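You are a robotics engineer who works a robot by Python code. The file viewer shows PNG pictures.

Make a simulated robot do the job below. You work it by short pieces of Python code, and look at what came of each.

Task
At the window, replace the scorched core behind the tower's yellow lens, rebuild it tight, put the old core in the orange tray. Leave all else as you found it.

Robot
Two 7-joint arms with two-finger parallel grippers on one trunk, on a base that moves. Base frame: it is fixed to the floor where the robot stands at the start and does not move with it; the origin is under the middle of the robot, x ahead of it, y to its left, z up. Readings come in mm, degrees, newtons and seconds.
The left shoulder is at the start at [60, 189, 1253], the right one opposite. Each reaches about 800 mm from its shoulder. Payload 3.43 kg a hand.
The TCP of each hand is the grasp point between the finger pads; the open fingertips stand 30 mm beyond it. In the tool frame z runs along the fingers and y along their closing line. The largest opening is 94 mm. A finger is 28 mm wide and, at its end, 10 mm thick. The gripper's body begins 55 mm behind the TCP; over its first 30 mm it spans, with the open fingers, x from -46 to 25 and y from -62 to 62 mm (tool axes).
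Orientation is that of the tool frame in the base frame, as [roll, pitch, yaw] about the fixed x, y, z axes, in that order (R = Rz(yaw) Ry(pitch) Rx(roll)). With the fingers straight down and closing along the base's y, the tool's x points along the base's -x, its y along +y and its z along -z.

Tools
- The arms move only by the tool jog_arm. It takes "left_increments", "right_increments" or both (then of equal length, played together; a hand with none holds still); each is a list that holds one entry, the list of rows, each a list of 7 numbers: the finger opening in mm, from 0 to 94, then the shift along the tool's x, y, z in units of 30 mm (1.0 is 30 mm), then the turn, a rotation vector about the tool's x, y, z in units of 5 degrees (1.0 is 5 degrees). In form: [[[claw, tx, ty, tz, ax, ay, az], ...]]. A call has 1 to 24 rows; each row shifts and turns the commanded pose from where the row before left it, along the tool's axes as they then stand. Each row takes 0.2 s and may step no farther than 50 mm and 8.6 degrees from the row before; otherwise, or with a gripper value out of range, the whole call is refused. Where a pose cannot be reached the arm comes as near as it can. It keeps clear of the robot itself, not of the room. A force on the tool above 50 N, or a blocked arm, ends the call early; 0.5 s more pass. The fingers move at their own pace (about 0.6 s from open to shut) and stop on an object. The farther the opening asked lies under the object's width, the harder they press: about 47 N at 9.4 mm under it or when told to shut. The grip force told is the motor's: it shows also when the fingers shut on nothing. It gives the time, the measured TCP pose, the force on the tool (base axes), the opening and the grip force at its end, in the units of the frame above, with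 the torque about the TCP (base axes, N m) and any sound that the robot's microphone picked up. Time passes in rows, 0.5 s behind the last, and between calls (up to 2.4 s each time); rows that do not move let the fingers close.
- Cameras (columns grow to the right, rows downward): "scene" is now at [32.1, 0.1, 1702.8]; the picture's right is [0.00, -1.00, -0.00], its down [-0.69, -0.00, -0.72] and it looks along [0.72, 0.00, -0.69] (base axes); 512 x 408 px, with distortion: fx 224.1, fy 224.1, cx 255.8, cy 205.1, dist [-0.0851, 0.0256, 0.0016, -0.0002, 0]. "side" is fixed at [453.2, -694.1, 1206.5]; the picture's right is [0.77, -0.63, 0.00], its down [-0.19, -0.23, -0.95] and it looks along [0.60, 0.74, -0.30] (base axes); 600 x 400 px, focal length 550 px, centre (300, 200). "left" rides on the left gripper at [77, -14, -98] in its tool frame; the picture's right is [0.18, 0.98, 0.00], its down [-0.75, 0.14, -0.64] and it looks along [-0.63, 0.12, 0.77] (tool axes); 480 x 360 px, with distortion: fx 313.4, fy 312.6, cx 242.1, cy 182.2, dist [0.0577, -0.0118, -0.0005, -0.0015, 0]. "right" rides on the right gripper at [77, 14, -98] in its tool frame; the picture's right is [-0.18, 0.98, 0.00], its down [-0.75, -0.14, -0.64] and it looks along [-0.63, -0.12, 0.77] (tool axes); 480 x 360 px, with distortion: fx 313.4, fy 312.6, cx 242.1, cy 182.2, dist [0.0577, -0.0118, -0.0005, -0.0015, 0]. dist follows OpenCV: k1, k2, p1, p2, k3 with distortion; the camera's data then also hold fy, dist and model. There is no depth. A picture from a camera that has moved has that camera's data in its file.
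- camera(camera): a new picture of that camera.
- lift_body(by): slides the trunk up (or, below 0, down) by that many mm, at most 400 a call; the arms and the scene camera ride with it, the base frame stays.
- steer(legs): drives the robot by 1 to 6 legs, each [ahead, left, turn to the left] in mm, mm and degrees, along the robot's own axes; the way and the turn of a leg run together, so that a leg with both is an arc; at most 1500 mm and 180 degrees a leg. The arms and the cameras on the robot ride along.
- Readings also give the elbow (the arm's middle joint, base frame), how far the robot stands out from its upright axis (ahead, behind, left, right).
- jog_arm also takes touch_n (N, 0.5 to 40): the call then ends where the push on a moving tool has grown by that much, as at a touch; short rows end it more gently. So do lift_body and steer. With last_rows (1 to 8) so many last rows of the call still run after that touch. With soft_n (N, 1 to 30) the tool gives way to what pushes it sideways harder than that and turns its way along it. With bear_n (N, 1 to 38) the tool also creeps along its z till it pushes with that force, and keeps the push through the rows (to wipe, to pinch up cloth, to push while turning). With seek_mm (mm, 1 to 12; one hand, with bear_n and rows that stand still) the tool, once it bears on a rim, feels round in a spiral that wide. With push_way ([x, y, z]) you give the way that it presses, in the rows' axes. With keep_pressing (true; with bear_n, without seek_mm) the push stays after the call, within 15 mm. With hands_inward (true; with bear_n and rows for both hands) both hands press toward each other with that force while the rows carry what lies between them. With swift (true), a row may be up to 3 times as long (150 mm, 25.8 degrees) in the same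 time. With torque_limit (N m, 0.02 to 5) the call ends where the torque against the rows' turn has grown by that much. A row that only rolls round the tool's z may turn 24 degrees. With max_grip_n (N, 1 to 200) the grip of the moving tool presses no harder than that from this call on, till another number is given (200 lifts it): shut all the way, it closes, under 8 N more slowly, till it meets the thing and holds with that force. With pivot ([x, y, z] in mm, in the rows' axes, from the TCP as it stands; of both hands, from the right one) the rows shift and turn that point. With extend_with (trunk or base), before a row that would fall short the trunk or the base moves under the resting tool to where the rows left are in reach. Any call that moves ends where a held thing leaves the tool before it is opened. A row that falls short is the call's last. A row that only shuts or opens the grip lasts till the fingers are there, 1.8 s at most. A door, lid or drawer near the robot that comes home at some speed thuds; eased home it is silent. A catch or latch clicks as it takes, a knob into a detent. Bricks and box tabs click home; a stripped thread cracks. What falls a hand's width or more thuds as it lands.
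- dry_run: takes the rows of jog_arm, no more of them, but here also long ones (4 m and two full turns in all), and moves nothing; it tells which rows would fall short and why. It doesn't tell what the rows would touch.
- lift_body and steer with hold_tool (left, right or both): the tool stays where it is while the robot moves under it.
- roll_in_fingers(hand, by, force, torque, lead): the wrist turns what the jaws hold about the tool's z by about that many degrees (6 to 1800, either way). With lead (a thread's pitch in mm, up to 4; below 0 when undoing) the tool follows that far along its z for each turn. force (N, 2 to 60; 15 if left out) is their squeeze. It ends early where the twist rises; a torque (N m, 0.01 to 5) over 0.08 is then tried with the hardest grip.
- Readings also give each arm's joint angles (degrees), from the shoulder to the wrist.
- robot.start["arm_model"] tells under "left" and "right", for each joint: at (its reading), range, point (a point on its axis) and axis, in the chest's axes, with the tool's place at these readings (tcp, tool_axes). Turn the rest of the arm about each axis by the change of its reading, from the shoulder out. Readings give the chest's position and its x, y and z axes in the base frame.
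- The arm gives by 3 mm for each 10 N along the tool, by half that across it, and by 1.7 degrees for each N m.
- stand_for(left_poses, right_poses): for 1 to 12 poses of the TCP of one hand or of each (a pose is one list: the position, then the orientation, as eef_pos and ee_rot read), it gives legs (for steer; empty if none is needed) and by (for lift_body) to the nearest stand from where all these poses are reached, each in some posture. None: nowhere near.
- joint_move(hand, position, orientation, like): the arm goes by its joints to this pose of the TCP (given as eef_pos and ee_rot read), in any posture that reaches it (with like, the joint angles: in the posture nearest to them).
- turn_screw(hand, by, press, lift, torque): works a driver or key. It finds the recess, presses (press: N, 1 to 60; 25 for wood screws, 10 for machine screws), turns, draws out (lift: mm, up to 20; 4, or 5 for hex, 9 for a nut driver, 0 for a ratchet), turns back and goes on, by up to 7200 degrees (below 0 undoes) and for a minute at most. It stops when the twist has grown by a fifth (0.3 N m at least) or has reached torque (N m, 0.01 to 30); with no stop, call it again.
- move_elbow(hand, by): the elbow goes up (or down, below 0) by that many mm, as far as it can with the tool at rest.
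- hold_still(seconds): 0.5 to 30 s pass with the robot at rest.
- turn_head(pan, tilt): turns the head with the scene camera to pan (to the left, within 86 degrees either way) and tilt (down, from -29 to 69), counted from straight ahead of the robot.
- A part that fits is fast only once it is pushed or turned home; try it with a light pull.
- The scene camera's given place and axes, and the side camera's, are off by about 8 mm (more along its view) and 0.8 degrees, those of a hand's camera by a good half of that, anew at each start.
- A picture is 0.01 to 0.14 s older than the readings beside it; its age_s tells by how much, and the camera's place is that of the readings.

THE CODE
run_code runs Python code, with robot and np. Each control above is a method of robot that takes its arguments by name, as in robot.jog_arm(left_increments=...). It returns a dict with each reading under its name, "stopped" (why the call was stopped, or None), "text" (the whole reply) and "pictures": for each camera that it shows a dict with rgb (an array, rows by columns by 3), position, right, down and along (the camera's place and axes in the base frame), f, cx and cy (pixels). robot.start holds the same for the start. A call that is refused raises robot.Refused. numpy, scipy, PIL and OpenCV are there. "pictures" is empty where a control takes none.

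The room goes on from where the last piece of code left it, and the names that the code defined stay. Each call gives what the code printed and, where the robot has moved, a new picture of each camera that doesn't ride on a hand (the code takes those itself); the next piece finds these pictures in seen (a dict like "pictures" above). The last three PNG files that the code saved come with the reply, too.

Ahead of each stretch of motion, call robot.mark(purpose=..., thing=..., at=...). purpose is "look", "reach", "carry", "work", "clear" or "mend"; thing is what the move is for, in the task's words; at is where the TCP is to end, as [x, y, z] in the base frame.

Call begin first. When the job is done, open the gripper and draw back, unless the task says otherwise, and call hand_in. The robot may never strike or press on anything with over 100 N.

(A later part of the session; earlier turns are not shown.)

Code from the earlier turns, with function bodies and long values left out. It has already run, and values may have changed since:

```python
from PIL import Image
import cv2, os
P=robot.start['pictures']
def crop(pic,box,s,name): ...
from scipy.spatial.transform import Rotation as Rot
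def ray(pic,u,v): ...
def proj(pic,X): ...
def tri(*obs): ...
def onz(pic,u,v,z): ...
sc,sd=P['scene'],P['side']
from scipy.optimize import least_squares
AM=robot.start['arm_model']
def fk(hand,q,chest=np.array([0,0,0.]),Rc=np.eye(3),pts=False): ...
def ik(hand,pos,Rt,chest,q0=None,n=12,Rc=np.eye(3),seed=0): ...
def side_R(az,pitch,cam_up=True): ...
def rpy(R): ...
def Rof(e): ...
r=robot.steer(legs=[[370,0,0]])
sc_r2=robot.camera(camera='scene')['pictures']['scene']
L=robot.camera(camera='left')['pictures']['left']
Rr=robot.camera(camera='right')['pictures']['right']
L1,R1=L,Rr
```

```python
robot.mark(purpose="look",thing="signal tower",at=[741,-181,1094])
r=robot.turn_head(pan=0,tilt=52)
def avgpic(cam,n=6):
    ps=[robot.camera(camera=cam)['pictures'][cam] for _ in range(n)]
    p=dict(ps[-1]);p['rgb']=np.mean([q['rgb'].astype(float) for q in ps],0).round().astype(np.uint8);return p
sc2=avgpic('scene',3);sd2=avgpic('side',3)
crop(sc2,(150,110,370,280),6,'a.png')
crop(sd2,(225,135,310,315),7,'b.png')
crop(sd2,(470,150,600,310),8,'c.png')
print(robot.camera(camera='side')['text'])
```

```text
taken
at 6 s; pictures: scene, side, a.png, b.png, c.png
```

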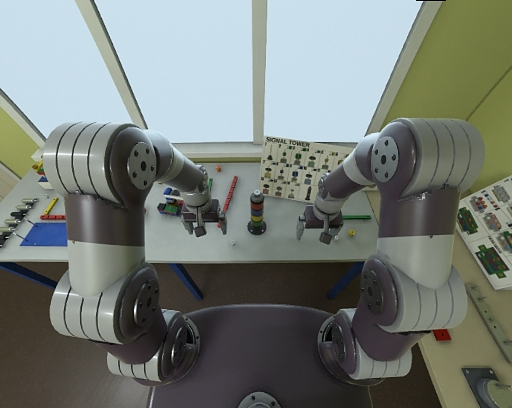

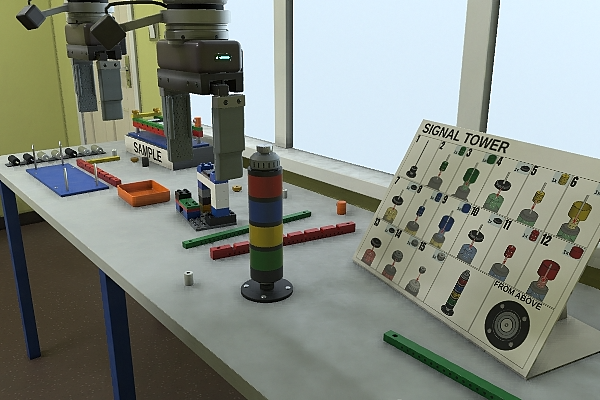

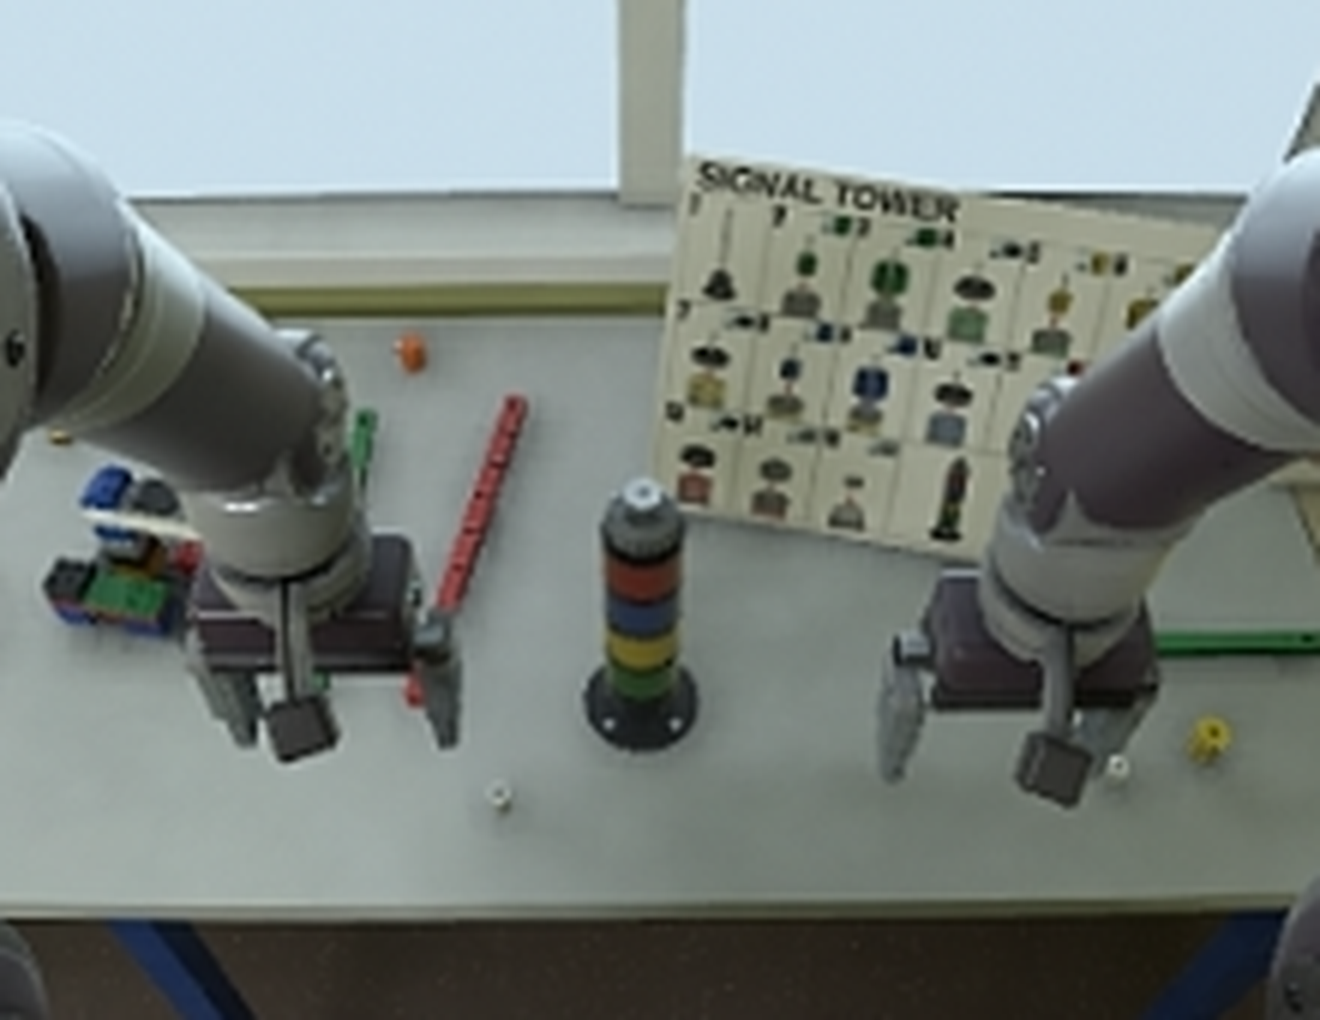

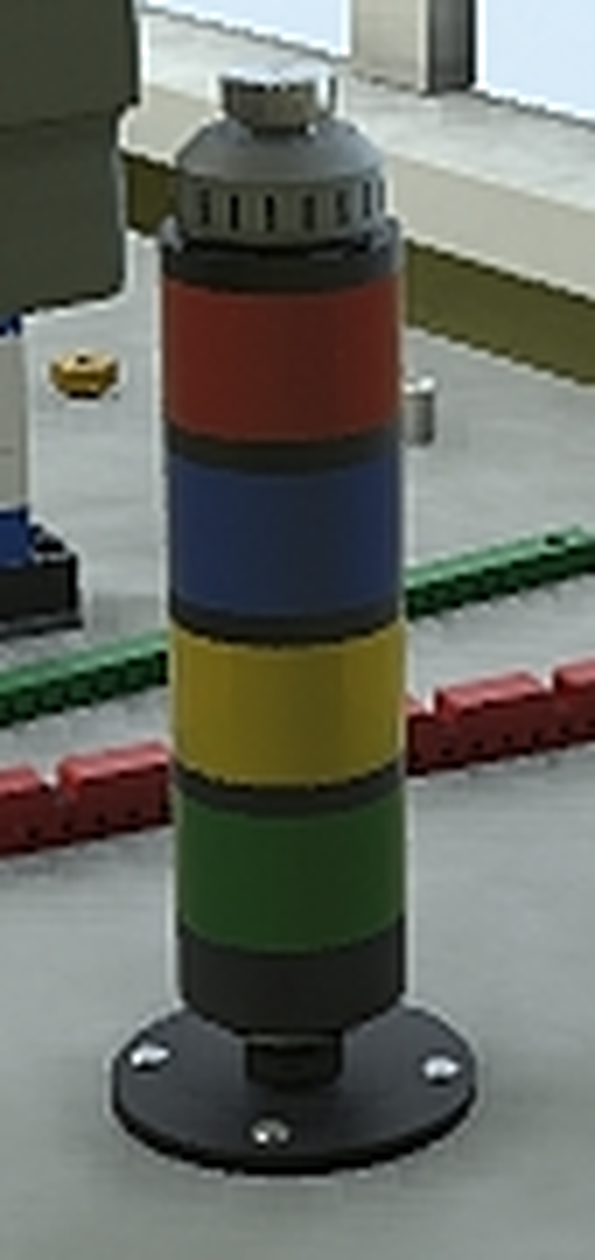

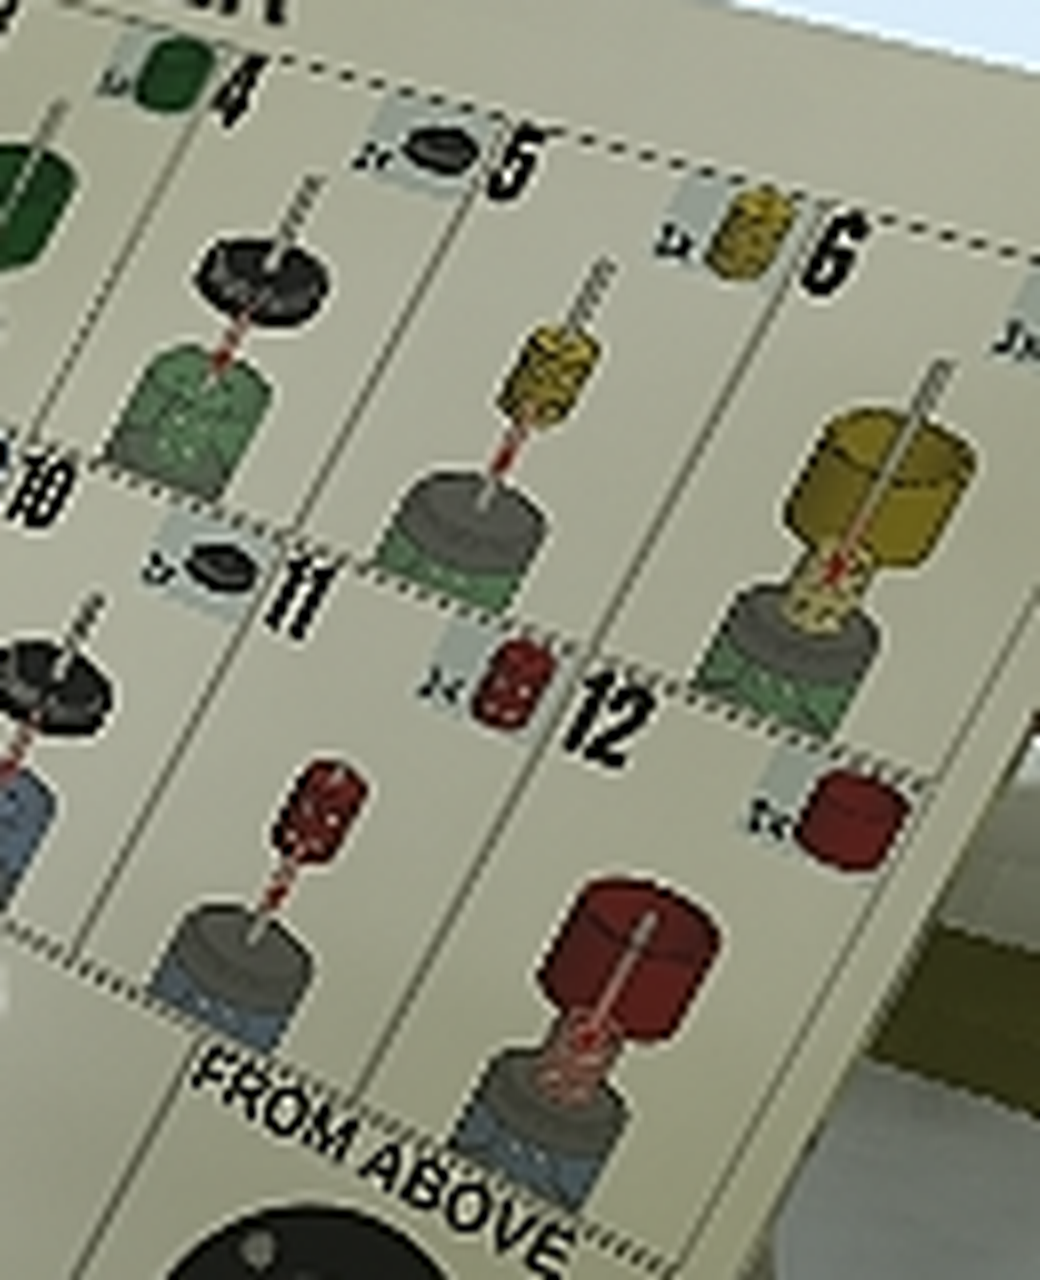

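```python
st=r
def pose(st,h): return np.array(st[h+'_eef_pos'],float),Rof(st[h+'_ee_rot'])
Ra=avgpic('right',4);La=avgpic('left',4)
print(st['text'])
def zoom(pic,box,s,pts=None,name=None,gain=1.0,grid=0):
    a=pic['rgb'];x0,y0,x1,y1=box
    im=np.array(Image.fromarray(a).crop(box).resize(((x1-x0)*s,(y1-y0)*s),Image.BICUBIC)).astype(float)
    im=np.clip(255*(im/255)**(1/gain),0,255).astype(np.uint8).copy()
    if grid:
        for u in range((x0//grid+1)*grid,x1,grid):
            X=int((u-x0+.5)*s);cv2.line(im,(X,0),(X,8),(255,0,255),1);cv2.putText(im,str(u),(X-12,20),0,.4,(255,0,255),1)
        for v in range((y0//grid+1)*grid,y1,grid):
            Y=int((v-y0+.5)*s);cv2.line(im,(0,Y),(8,Y),(255,0,255),1);cv2.putText(im,str(v),(10,Y+4),0,.4,(255,0,255),1)
    if pts is not None:
        for u,v in pts:
            cv2.circle(im,(int(round((u-x0+.5)*s-.5)),int(round((v-y0+.5)*s-.5))),2,(255,0,0),-1)
    if name: Image.fromarray(im).save(name)
    return im
for h,pic,nm in (('right',Ra,'a.png'),('left',La,'b.png')):
    p,R=pose(st,h)
    T=np.array([[x,y,z] for x in (14,-14) for y in (47,-47) for z in (30,0,-30)])
    uv=proj(pic,p+T@R.T)
    print(h,np.c_[T,uv][::3])
    print('cam in tool',R.T@(pic['position']-p))
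    zoom(pic,(0,0,480,360),3,uv,nm)
pts=[]
for h in ('right','left'):
    p,R=pose(st,h)
    T=np.array([[x,y,30] for x in (14,-14) for y in (47,-47,57,-57)])
    pts+=list(proj(sd2,p+T@R.T))
zoom(sd2,(50,0,290,200),6,pts,'c.png',gain=1.5);
```

```text
t: 6.4
left_eef_pos: [751.7, 155.3, 1110.4]
left_ee_rot: [179.9, -0.1, 179.9]
left_contact_force: [-0.2, 0.2, 0.4]
left_wrist_torque: [0.0, -0.03, 0.0]
left_gripper_width: 94.3
left_finger_force: 0.1
left_joint angles: [-5.8, 12.1, 20.0, 114.8, 0.0, 33.2, 5.8]
left_elbow: [576.8, 173.8, 1525.7]
right_eef_pos: [741.0, -181.0, 1094.7]
right_ee_rot: [180.0, -0.1, 179.9]
right_contact_force: [0.4, -0.2, -0.7]
right_wrist_torque: [0.0, 0.02, -0.02]
right_gripper_width: 94.0
right_finger_force: 0.1
right_joint angles: [-1.6, 15.6, 15.6, 121.0, 0.0, 27.9, 1.6]
right_elbow: [579.8, -184.0, 1524.5]
trunk travel left (down, up): [-825.0, 165.0]
robot x, y, heading: [369.9, -0.2, 0.1]
stands out: [430.0, 239.0, 261.0, 256.0]
chest position: [368.5, -0.2, 1252.0]
chest axes: [[1.0, -0.0016, -0.0013], [0.0016, 1.0, 0.0001], [0.0013, -0.0001, 1.0]]
head pan, tilt: [0.0, 51.9]
right [[ 14.   47.   30.  342.2  94.8]
 [ 14.  -47.   30.  135.3 129.9]
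 [-14.   47.   30.  341.  148.5]
 [-14.  -47.   30.  157.1 176.1]]
cam in tool [ 79.   15.7 -98. ]
left [[ 14.   47.   30.  347.  125.1]
 [ 14.  -47.   30.  139.5  89.1]
 [-14.   47.   30.  325.5 171.9]
 [-14.  -47.   30.  141.1 143.6]]
cam in tool [ 77.3 -14.2 -99.3]
at 6 s; pictures: a.png, b.png, c.png
```

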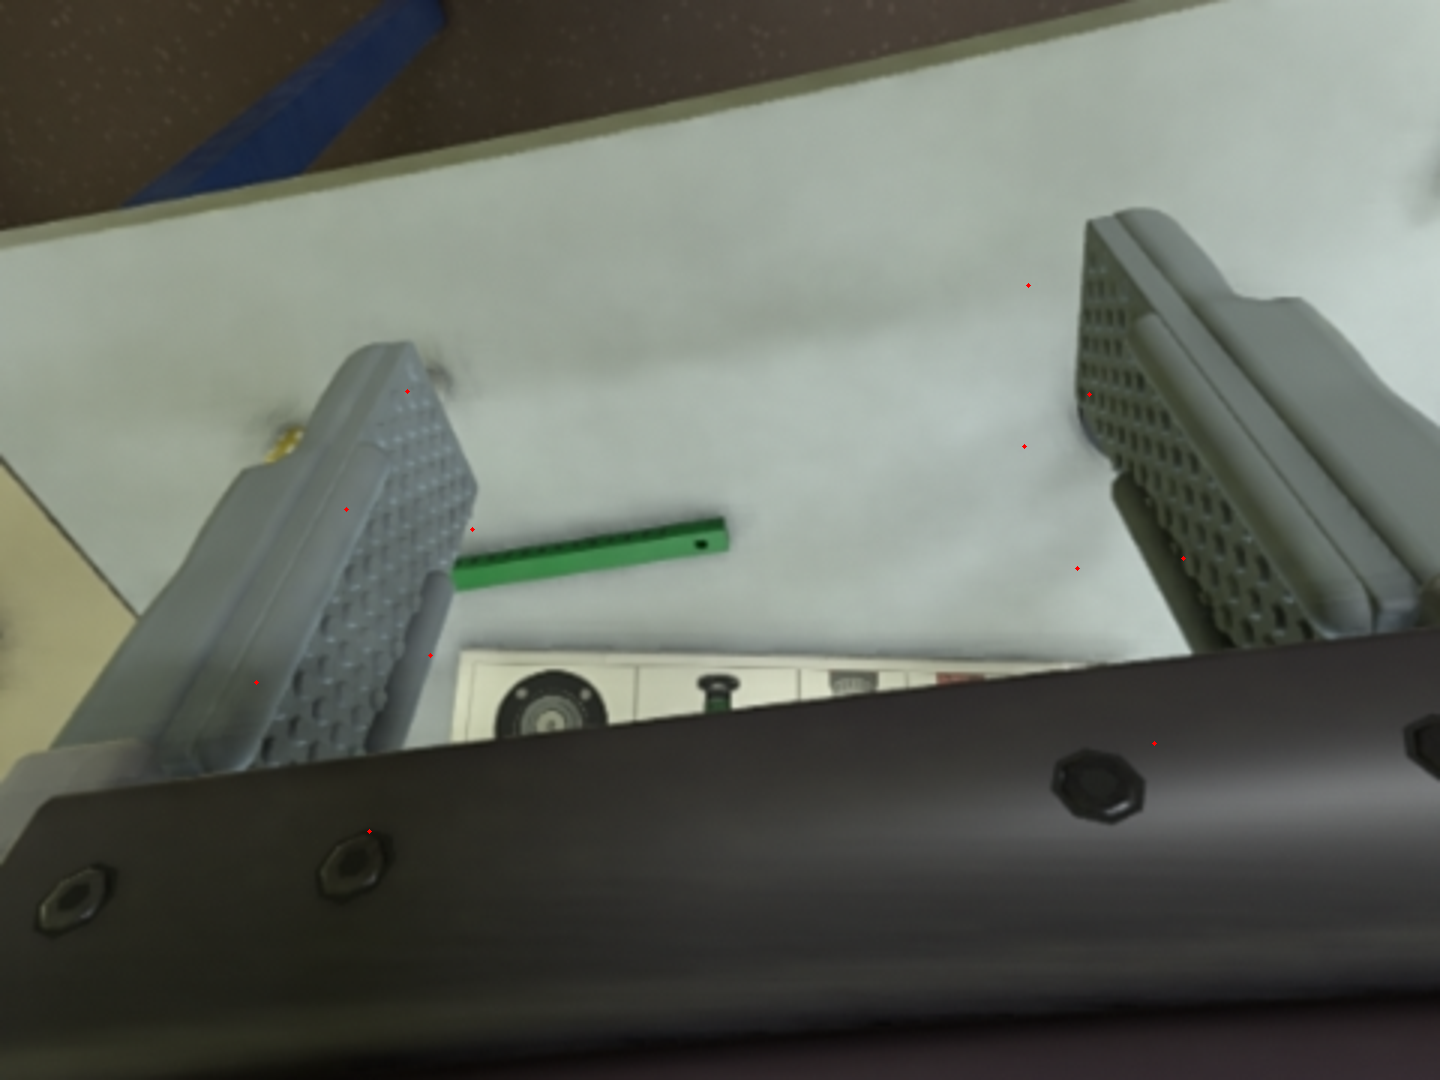

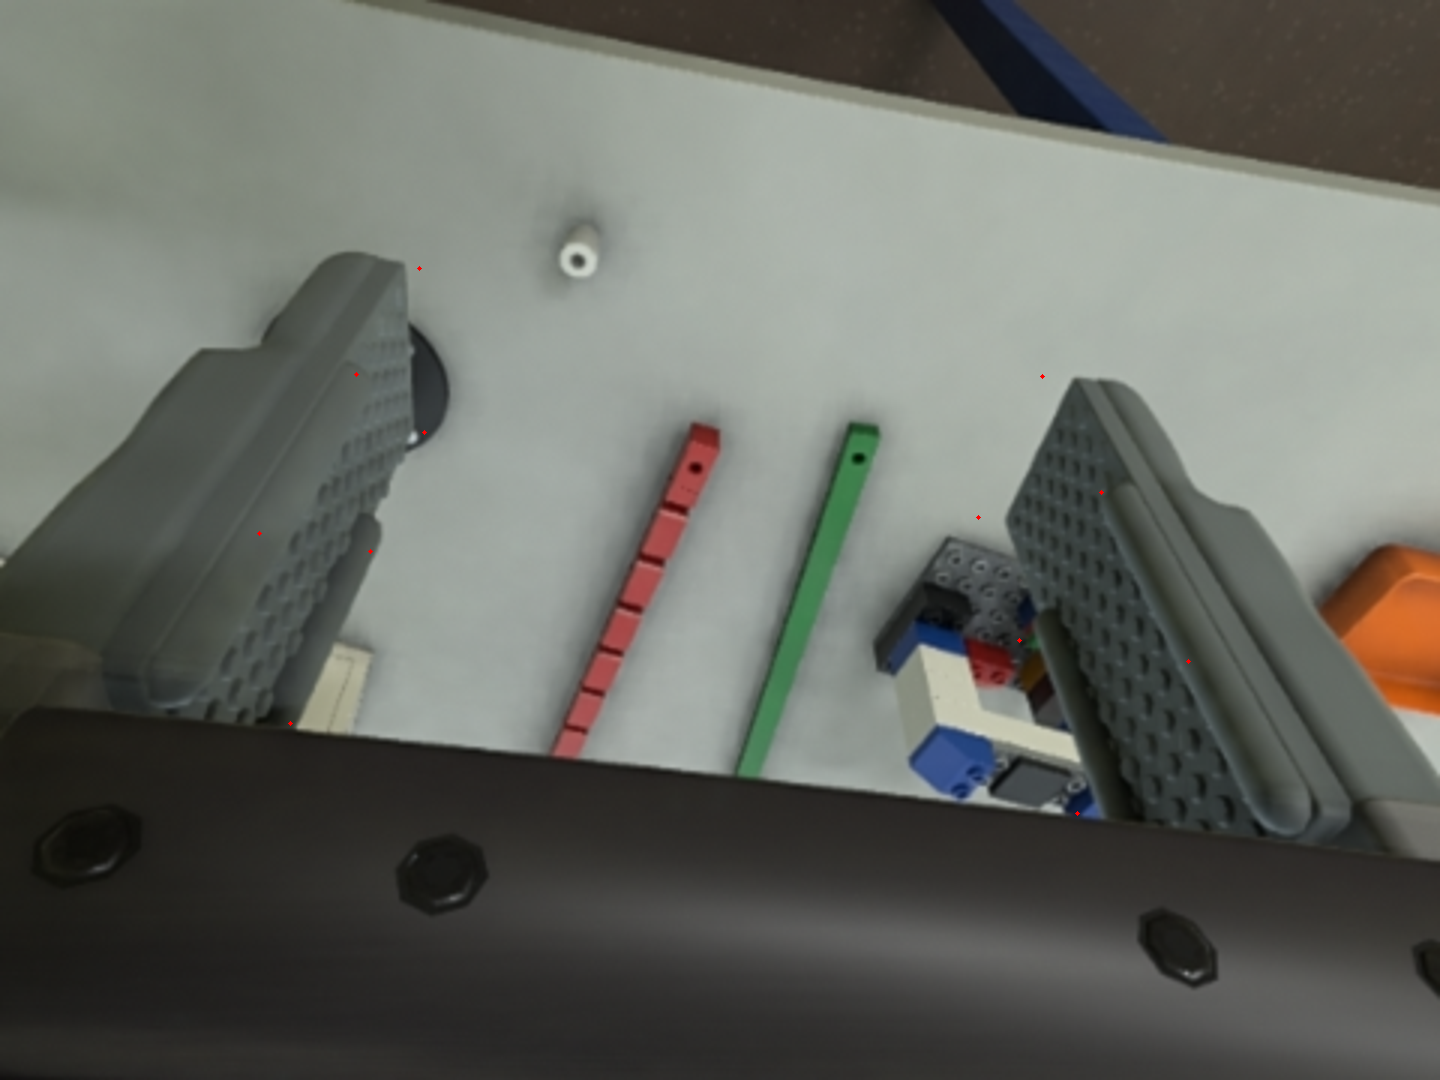

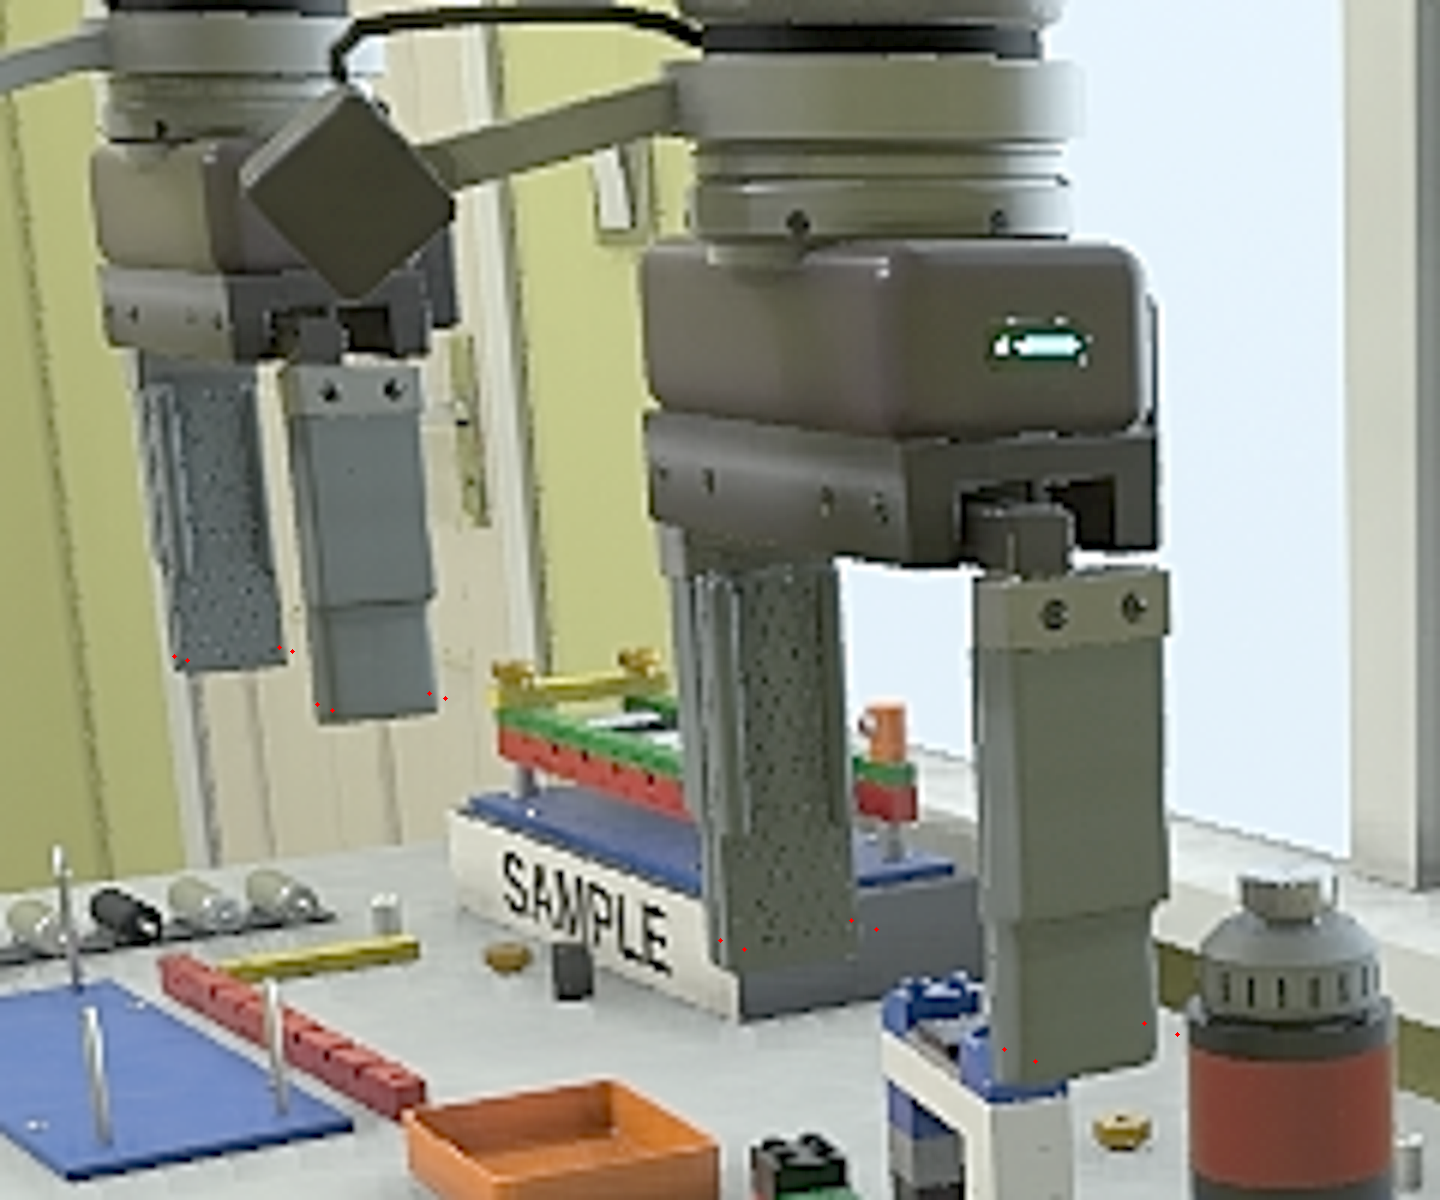

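```python
def sheet(items,name,cols=4):
    ims=[]
    for pic,c,hw,lab in items:
        x0,y0=int(c[0])-hw,int(c[1])-hw
        s=max(1,360//(2*hw))
        im=zoom(pic,(x0,y0,x0+2*hw,y0+2*hw),s,gain=1.3,grid=5 if hw<=20 else 10)
        im=cv2.resize(im,(360,360)) if im.shape[0]!=360 else im
        cv2.putText(im,lab,(150,350),0,.6,(255,0,0),2)
        ims.append(im)
    while len(ims)%cols: ims.append(np.zeros((360,360,3),np.uint8))
    Image.fromarray(np.vstack([np.hstack(ims[i:i+cols]) for i in range(0,len(ims),cols)])).save(name)
sheet([(sd2,(188,274),10,'W1'),(sd2,(190,242),10,'G1'),(sd2,(218,248),10,'R1'),(sd2,(394,335),10,'G2'),
       (sd2,(246,285),10,'S1'),(sd2,(263,296),10,'S2'),(sd2,(288,287),10,'S3'),(sd2,(264,149),15,'nut'),
       (sd2,(303,212),10,'G1b'),(sd2,(349,223),10,'R1b'),(sd2,(341,203),10,'Or'),(sd2,(237,186),10,'brass')],'a.png')
sheet([(sc2,(233,242),10,'W1'),(sc2,(336,238),10,'W2'),(sc2,(351,232),10,'core'),(sc2,(366,216),10,'G2b'),
       (sc2,(257,229),12,'S'),(sc2,(257,192),10,'nut'),(sc2,(235,178),10,'R1b'),(sc2,(218,168),10,'Or'),
       (La,(192,86),10,'W1'),(La,(232,156),10,'R1'),(La,(286,152),10,'G1'),(Ra,(233,181),10,'G2')],'b.png')
r2=robot.camera(camera='right');print({k:v for k,v in r2.items() if k not in('pictures',)}, r2['pictures']['right']['position'], Ra['position'],R1['position'])
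```

```text
{'stopped': None, 'text': 'taken', 'taken': ''} [ 662.2 -165.2 1192.8] [ 662.2 -165.2 1192.8] [ 663.2 -165.6 1191.7]
at 6 s; pictures: a.png, b.png
```

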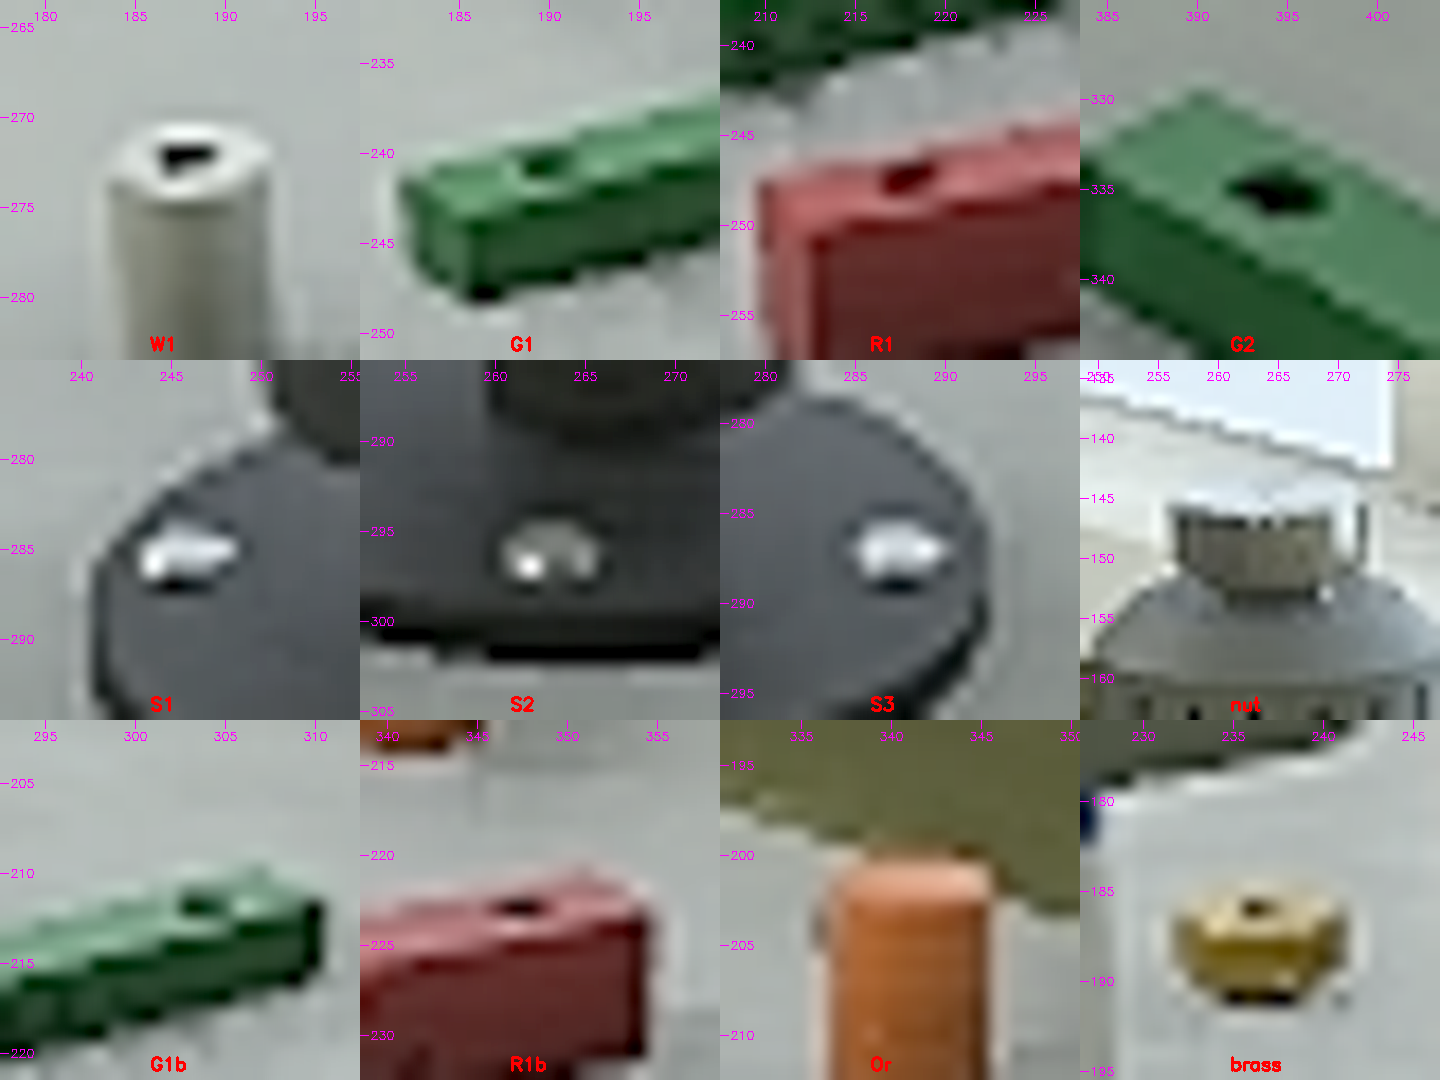

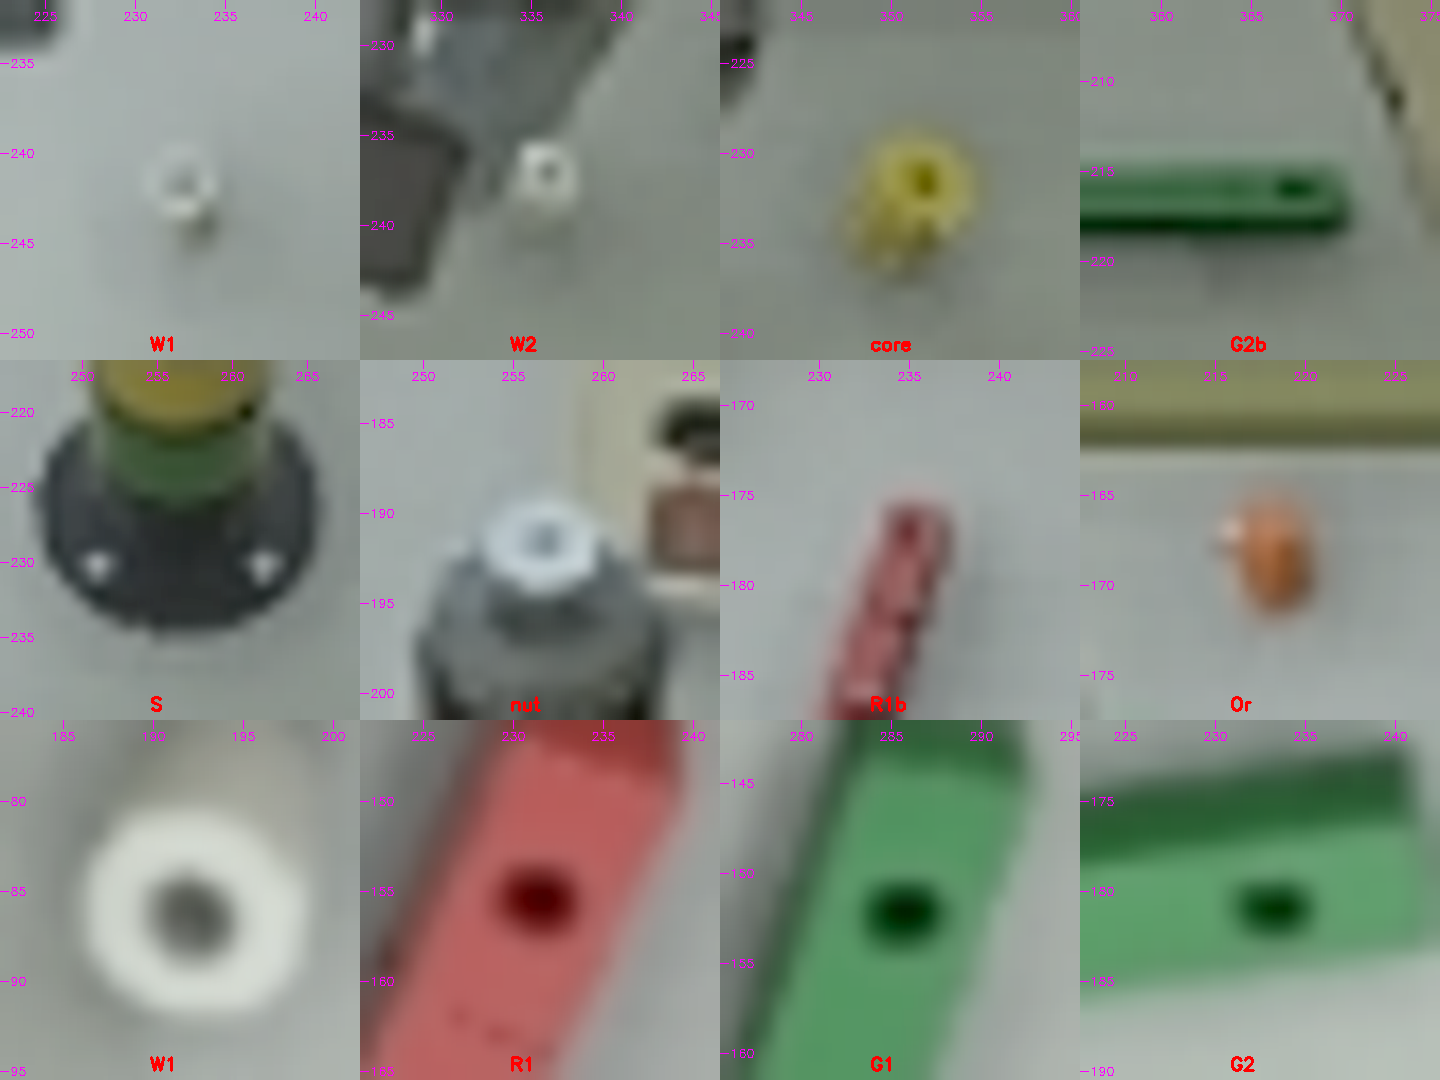

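```python
OBS=[]  # (cam,pic,point,u,v,sigma)
def add(cam,pic,d,s=0.4):
    for k,(u,v) in d.items(): OBS.append((cam,pic,k,u,v,s))
add('side',sd2,dict(W1=(187.8,272.2),G1=(189.8,240.6),R1=(217.9,247.4),G2=(394.4,335.2),S1=(245.9,285.2),S2=(263.0,295.7),S3=(287.4,286.8),nut=(264,144.8),G1b=(303.8,211.9),R1b=(347.2,223),Or=(341,201.3)))
add('scene',sc2,dict(W1=(232.6,241.7),W2=(335.9,237),core=(351.8,231.6),G2b=(367.3,216),S1=(251,230.2),S2=(262.1,230.2),nut=(256.6,191.7),R1b=(235,177),Or=(218.2,166.3)))
add('left',La,dict(W1=(192.1,86.3),R1=(231.4,155.6),G1=(285.7,152.2)))
add('right',Ra,dict(G2=(233.2,181.0)))
add('scene',sc,dict(W1=(237.9,215.8),nut=(257.3,170.3),Or=(225.7,164.4),G2=(299,199.4),S1=(253.3,208.1),S2=(261.2,208.1)),0.6)
# finger tip corners (tool frame unknown a,b,c): (cam,pic,hand,pose,sx,sy,u,v)
FO=[]
pr,pl=pose(st,'right'),pose(st,'left')
def f3(x,y): return ((x+.5)/3-.5,(y+.5)/3-.5)
def f6(x,y): return (50+(x+.5)/6-.5,(y+.5)/6-.5)
FO+=[('right',Ra,None,1,-1,*f3(412,343)),('right',Ra,None,-1,-1,*f3(477,488)),('right',Ra,None,1,1,*f3(1088,220)),('right',Ra,None,-1,1,*f3(1077,392)),
     ('left',La,None,1,-1,*f3(405,263)),('left',La,None,1,1,*f3(1078,378)),('left',La,None,-1,1,*f3(1006,522)),
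     ('side',sd2,pr,1,1,*f6(733,972)),('side',sd2,pr,-1,1,*f6(857,955)),('side',sd2,pl,1,1,*f6(185,673)),('side',sd2,pl,-1,1,*f6(287,663)),('side',sd2,pr,1,-1,*f6(995,1080))]
MOUNT={h:None for h in('left','right')}
for h in MOUNT:
    p,R=pose(robot.start,h);pc=P[h]
    MOUNT[h]=(R.T@(pc['position']-p),R.T@np.stack([pc['right'],pc['down'],pc['along']],1))
    print(h,MOUNT[h][0],np.round(MOUNT[h][1].T*1000))
def corr(pic,e):
    C=np.stack([pic['right'],pic['down'],pic['along']],1)
    q=dict(pic);q['position']=np.array(pic['position'])+C@e[:3]
    C2=C@Rot.from_rotvec(np.radians(e[3:6])).as_matrix()
    q['right'],q['down'],q['along']=C2[:,0],C2[:,1],C2[:,2];return q
MN={'left':np.array([77.3,-14,-97.8]),'right':np.array([77.3,14,-97.8])}
def toolpic(h,pic):
    q=dict(pic);q['position']=MN[h];C=MOUNT[h][1];q['right'],q['down'],q['along']=C[:,0],C[:,1],C[:,2];return q
CAMS=['side','scene','left','right']
def BA(verbose=True,extra=None):
    names=sorted({o[2] for o in OBS if sum(1 for p in OBS if p[2]==o[2])>1})
    ob=[o for o in OBS if o[2] in names]
    X0=[tri(*[(o[1],o[3],o[4]) for o in ob if o[2]==n])[0] for n in names]
    pics=list({id(o[1]):o for o in ob if o[0]!='side'}.keys())
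    x0=np.r_[np.zeros(24),14,47,30,np.ravel(X0),np.zeros(6*len(pics))]
    n0=27+3*len(names)
    def f(x):
        E={c:x[6*i:6*i+6] for i,c in enumerate(CAMS)};a,b,c=x[24:27];X=dict(zip(names,x[27:n0].reshape(-1,3)))
        D=dict(zip(pics,x[n0:].reshape(-1,6)));res=[]
        for cam,pic,k,u,v,s in ob:
            res+=list((proj(corr(pic,E[cam]+D.get(id(pic),0)),X[k])[0]-(u,v))/s)
        for cam,pic,ps,sx,sy,u,v in FO:
            T=np.array([sx*a,sy*b,c])
            if ps is None: res+=list((proj(corr(toolpic(cam,pic),E[cam]),T)[0]-(u,v))/0.8)
            else: res+=list((proj(corr(pic,E[cam]),ps[0]+ps[1]@T)[0]-(u,v))/1.0)
        for cam in CAMS:
            k=1 if cam in('side','scene') else .55
            res+=list(E[cam]/(k*np.array([5,5,10,.6,.6,.6])))
        res+=[(a-14)/1,(b-47)/3,(c-30)/1]
        for d in D.values(): res+=list(d/np.array([.5,.5,.5,.07,.07,.07]))
        res+=[(X['G1'][2]-X['G2'][2])/.2,(X['S1'][2]-X['S2'][2])/.2]
        if extra: res+=extra(X)
        return np.array(res)
    s=least_squares(f,x0,loss='soft_l1',f_scale=2)
    x=s.x;sig=np.sqrt(np.diag(np.linalg.inv(s.jac.T@s.jac)))
    E={c:x[6*i:6*i+6] for i,c in enumerate(CAMS)};X=dict(zip(names,x[27:n0].reshape(-1,3)))
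    if verbose:
        print('cost',s.cost,'n',len(s.fun),'finger',x[24:27])
        for c in CAMS: print(c,np.round(E[c],2).tolist())
        for i,n in enumerate(names): print(n,X[n],sig[27+3*i:30+3*i])
        for i,o in enumerate(ob):
            if np.abs(s.fun[2*i:2*i+2]).max()>2: print('  res',o[0],o[2],s.fun[2*i:2*i+2]*o[5])
        print('fingers res',s.fun[2*len(ob):2*len(ob)+2*len(FO)])
    return E,X
E,X=BA()
```

```text
left [ 78.8 -15.2 -97.9] [[ 183.  983.    2.]
 [-753.  142. -642.]
 [-631.  116.  767.]]
right [ 77.7  14.  -96.9] [[-185.  983.    0.]
 [-752. -142. -644.]
 [-633. -119.  765.]]
cost 8.81718245099248 n 127 finger [13.8 49.1 30.2]
side [3.52, -5.22, -4.33, -0.07, -0.06, -0.17]
scene [-0.66, 1.41, 1.7, -0.94, -0.2, -0.08]
left [-1.54, -0.19, 3.58, -0.02, -0.06, 0.02]
right [-2.75, 3.92, 3.58, -0.48, -0.14, 0.12]
G1 [944.6 260.3 790.3] [2.6 2.6 3.7]
G2 [ 997.  -248.4  790.3] [3.5 1.9 3.7]
Or [1331.3  218.5  808.3] [6.8 4.7 5.2]
R1 [960.8 175.1 798.7] [2.5 2.1 3.4]
R1b [1256.3  118.6  798. ] [5.8 4.  4.8]
S1 [925.1  24.7 786.3] [2.4 2.5 3.3]
S2 [925.4 -25.4 786.3] [2.4 2.4 3.3]
W1 [857.7 105.5 801. ] [1.7 1.6 2.9]
nut [ 950.5   -0.5 1032.9] [2.2 2.5 1.8]
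fingers res [-0.4 -0.3  0.5 -0.1 -0.   0.  -0.1  0.4 -0.1 -0.1 -0.5  0.5  0.6 -0.4 -0.4 -0.1  0.6 -0.7 -0.3  0.3 -0.   0.4  0.5 -0.2]
at 6 s; pictures: none, as the robot has not moved
```

```python
from scipy.ndimage import map_coordinates
def samp(pic,uv):
    a=pic['rgb'].astype(float)
    return np.stack([map_coordinates(a[...,c],[uv[:,1],uv[:,0]],order=1,mode='nearest') for c in range(3)],1)
SD=corr(sd2,E['side']);AX=np.array([950.3,-0.4])
dv=AX-SD['position'][:2];dv/=np.linalg.norm(dv);rv=np.array([dv[1],-dv[0]])
def rect(pic,ax,r0,zs,ws,gain=1.4):
    dv=ax-pic['position'][:2];dv/=np.linalg.norm(dv);rv=np.array([dv[1],-dv[0]])
    W,Z=np.meshgrid(ws,zs)
    dep=-np.sqrt(np.clip(r0**2-W**2,0,None))
    Xs=np.c_[ax[0]+W.ravel()*rv[0]+dep.ravel()*dv[0],ax[1]+W.ravel()*rv[1]+dep.ravel()*dv[1],Z.ravel()]
    im=samp(pic,proj(pic,Xs)).reshape(len(zs),len(ws),3)
    im=np.ascontiguousarray((255*(im/255)**(1/gain)).astype(np.uint8))
    for i,z in enumerate(zs):
        if abs(z/10-round(z/10))<1e-6: cv2.line(im,(0,i),(10,i),(255,0,255),1);cv2.putText(im,str(int(round(z))),(12,i+4),0,.4,(255,0,255),1)
    for j,w in enumerate(ws):
        if abs(w/10-round(w/10))<1e-6: cv2.line(im,(j,0),(j,10),(255,0,255),1);cv2.putText(im,str(int(round(w))),(j-8,22),0,.35,(255,0,255),1)
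    return im
zs=np.arange(1050,770,-.25);ws=np.arange(-50,50,.25)
Image.fromarray(np.hstack([rect(SD,AX,27,zs,ws),rect(SD,AX,0,zs,ws)])).save('a.png')
zz=np.arange(810,1015,1.)
c=samp(SD,proj(SD,np.c_[np.full(len(zz),AX[0]-27*dv[0]),np.full(len(zz),AX[1]-27*dv[1]),zz]))
sat=c.max(1)-c.min(1)
print([(int(z),int(s)) for z,s in zip(zz,sat) if 0<1][::1])
```

```text
[(810, 4), (811, 4), (812, 3), (813, 3), (814, 3), (815, 3), (816, 3), (817, 3), (818, 3), (819, 3), (820, 3), (821, 2), (822, 2), (823, 2), (824, 3), (825, 3), (826, 6), (827, 9), (828, 14), (829, 18), (830, 22), (831, 25), (832, 25), (833, 25), (834, 25), (835, 25), (836, 25), (837, 25), (838, 26), (839, 26), (840, 26), (841, 26), (842, 26), (843, 26), (844, 26), (845, 26), (846, 26), (847, 26), (848, 26), (849, 26), (850, 26), (851, 26), (852, 26), (853, 26), (854, 26), (855, 26), (856, 26), (857, 26), (858, 26), (859, 26), (860, 24), (861, 23), (862, 18), (863, 12), (864, 9), (865, 6), (866, 5), (867, 6), (868, 10), (869, 17), (870, 28), (871, 40), (872, 50), (873, 58), (874, 63), (875, 65), (876, 66), (877, 66), (878, 66), (879, 66), (880, 66), (881, 66), (882, 65), (883, 65), (884, 64), (885, 65), (886, 65), (887, 65), (888, 65), (889, 65), (890, 65), (891, 65), (892, 65), (893, 65), (894, 65), (895, 66), (896, 66), (897, 66), (898, 65), (899, 65), (900, 65), (901, 64), (902, 59), (903, 53), (904, 40), (905, 28), (906, 16), (907, 9), (908, 5), (909, 4), (910, 3), (911, 2), (912, 7), (913, 14), (914, 18), (915, 21), (916, 22), (917, 22), (918, 22), (919, 22), (920, 21), (921, 22), (922, 22), (923, 22), (924, 21), (925, 21), (926, 21), (927, 22), (928, 22), (929, 22), (930, 22), (931, 22), (932, 22), (933, 23), (934, 23), (935, 23), (936, 23), (937, 23), (938, 23), (939, 23), (940, 23), (941, 23), (942, 22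), (943, 21), (944, 19), (945, 17), (946, 11), (947, 5), (948, 2), (949, 2), (950, 4), (951, 5), (952, 7), (953, 13), (954, 22), (955, 33), (956, 40), (957, 45), (958, 46), (959, 47), (960, 47), (961, 47), (962, 47), (963, 47), (964, 48), (965, 48), (966, 47), (967, 48), (968, 48), (969, 48), (970, 47), (971, 48), (972, 48), (973, 47), (974, 48), (975, 48), (976, 48), (977, 48), (978, 48), (979, 48), (980, 47), (981, 47), (982, 47), (983, 47), (984, 47), (985, 46), (986, 44), (987, 37), (988, 29), (989, 19), (990, 12), (991, 7), (992, 7), (993, 7), (994, 7), (995, 7), (996, 7), (997, 7), (998, 7), (999, 7), (1000, 9), (1001, 10), (1002, 10), (1003, 11), (1004, 12), (1005, 12), (1006, 12), (1007, 12), (1008, 12), (1009, 11), (1010, 11), (1011, 11), (1012, 11), (1013, 11), (1014, 9)]
at 6 s; pictures: a.png
```

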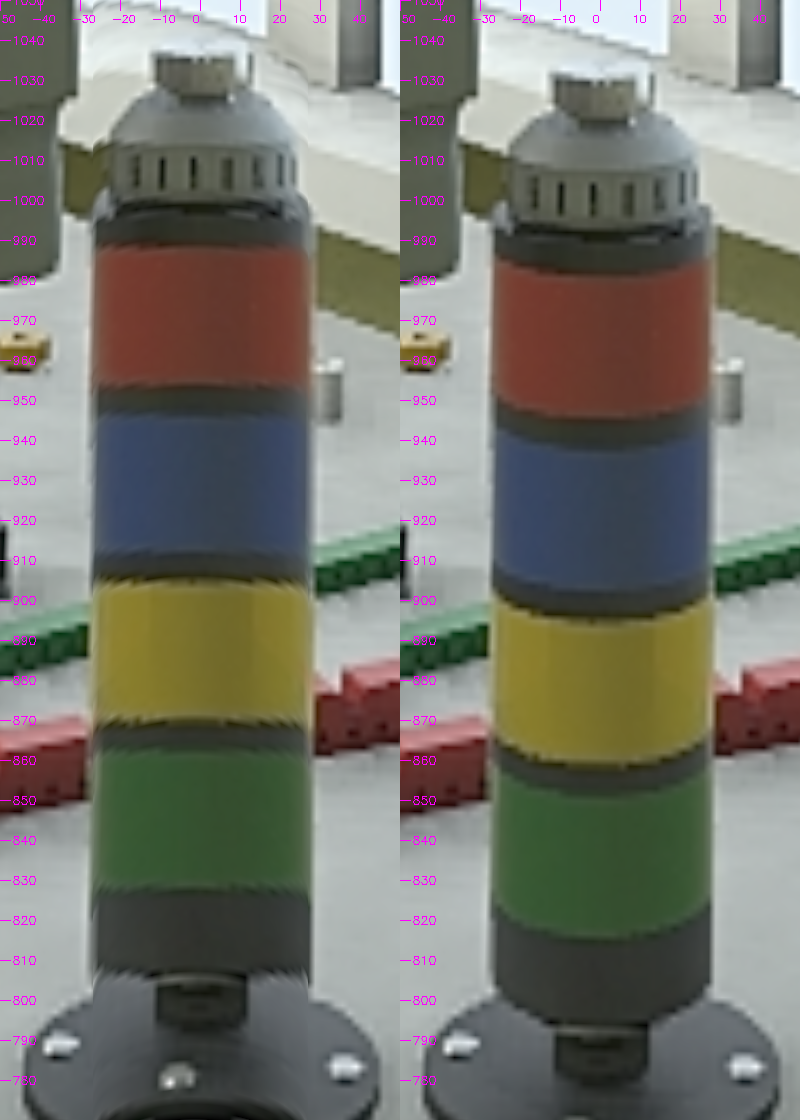

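```python
def margin(h,pos,R,chest,q0):
    rg=np.array(AM[h]['range'],float)
    def f(q):
        p,Rq=fk(h,q,chest)
        m=np.minimum(q-rg[:,0],rg[:,1]-q)
        return np.r_[p-pos,Rot.from_matrix(Rq@R.T).as_rotvec()*300,0.002*(q[1]-q[2]),0.02*np.clip(15-m,0,None)]
    r=least_squares(f,np.array(q0,float),max_nfev=40)
    q=r.x;m=np.minimum(q-rg[:,0],rg[:,1]-q)
    return (round(m.min()) if np.linalg.norm(r.fun[:6])<1 else -99),q
qn=[-20,40,30,60,0,45,140];qs=[-5,50,40,60,110,45,30]
for bx,by in ((370,0),(410,0),(450,0),(390,60),(420,60)):
  for cz in (1050,1150,1251,1350,1410):
    ch=np.array([bx,by,cz]);o=[]
    for z in (1053,1090): o.append(margin('right',np.array([950,0,z]),side_R(45,90),ch,qn)[0])
    o.append(margin('right',np.array([850,-150,813]),side_R(30,90),ch,qn)[0]);o.append('|')
    for z in (895,1070): o.append(margin('right',np.array([943,-7,z]),side_R(40,25),ch,qs)[0])
    o.append(margin('right',np.array([850,-60,806]),side_R(40,25),ch,qs)[0])
    o.append(margin('right',np.array([877,-437,806]),side_R(0,25),ch,qs)[0]);o.append('|')
    for z in (888,1070): o.append(margin('left',np.array([946,4,z]),side_R(-45,20),ch,[-5,50,40,60,110,45,30])[0])
    print(bx,by,cz,o)
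```

```text
370 0 1050 [-43, -99, 17, '|', 13, 24, -1, 7, '|', 11, 15]
370 0 1150 [-19, -26, 17, '|', 13, 15, -4, 6, '|', 7, 11]
370 0 1251 [-6, -10, 17, '|', 13, 13, -1, 5, '|', 6, 10]
370 0 1350 [2, 0, 15, '|', 10, 13, -1, 7, '|', 5, 7]
370 0 1410 [3, 3, 15, '|', 11, 13, 4, -99, '|', 9, 7]
410 0 1050 [-28, -36, 16, '|', 12, 22, -6, 3, '|', 7, 13]
410 0 1150 [-10, -16, 16, '|', 8, 13, -10, 1, '|', 2, 10]
410 0 1251 [3, -1, 16, '|', 7, 12, -6, 2, '|', 3, 6]
410 0 1350 [11, 9, 15, '|', 6, 7, -5, 3, '|', 1, 2]
410 0 1410 [12, 11, 15, '|', 7, 6, -1, -99, '|', 2, 2]
450 0 1050 [-20, -28, 16, '|', 11, 21, -11, -1, '|', 3, 12]
450 0 1150 [-3, -9, 16, '|', 3, 12, -16, -3, '|', -3, 7]
450 0 1251 [10, 6, 16, '|', 0, 8, -12, -1, '|', -3, 2]
450 0 1350 [14, 14, 16, '|', 3, 1, -8, -1, '|', -3, -4]
450 0 1410 [14, 14, 15, '|', 2, 0, -6, -99, '|', -2, -4]
390 60 1050 [-28, -36, 25, '|', 11, 17, -5, 6, '|', 12, 20]
390 60 1150 [-10, -16, 25, '|', 7, 12, -8, 6, '|', 9, 13]
390 60 1251 [3, -1, 25, '|', 7, 11, -4, 4, '|', 8, 12]
390 60 1350 [11, 9, 25, '|', 5, 6, -4, -99, '|', 6, 9]
390 60 1410 [12, 11, 15, '|', 6, 6, -1, -99, '|', 10, 9]
420 60 1050 [-22, -29, 21, '|', 10, 16, -8, 3, '|', 11, 18]
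420 60 1150 [-5, -10, 25, '|', 4, 11, -11, 3, '|', 5, 12]
420 60 1251 [9, 4, 25, '|', 2, 8, -8, 2, '|', 6, 9]
420 60 1350 [14, 13, 15, '|', 3, 3, -6, 4, '|', 3, 4]
420 60 1410 [14, 14, 19, '|', 3, 2, -4, -99, '|', 5, 5]
at 6 s; pictures: none, as the robot has not moved
```

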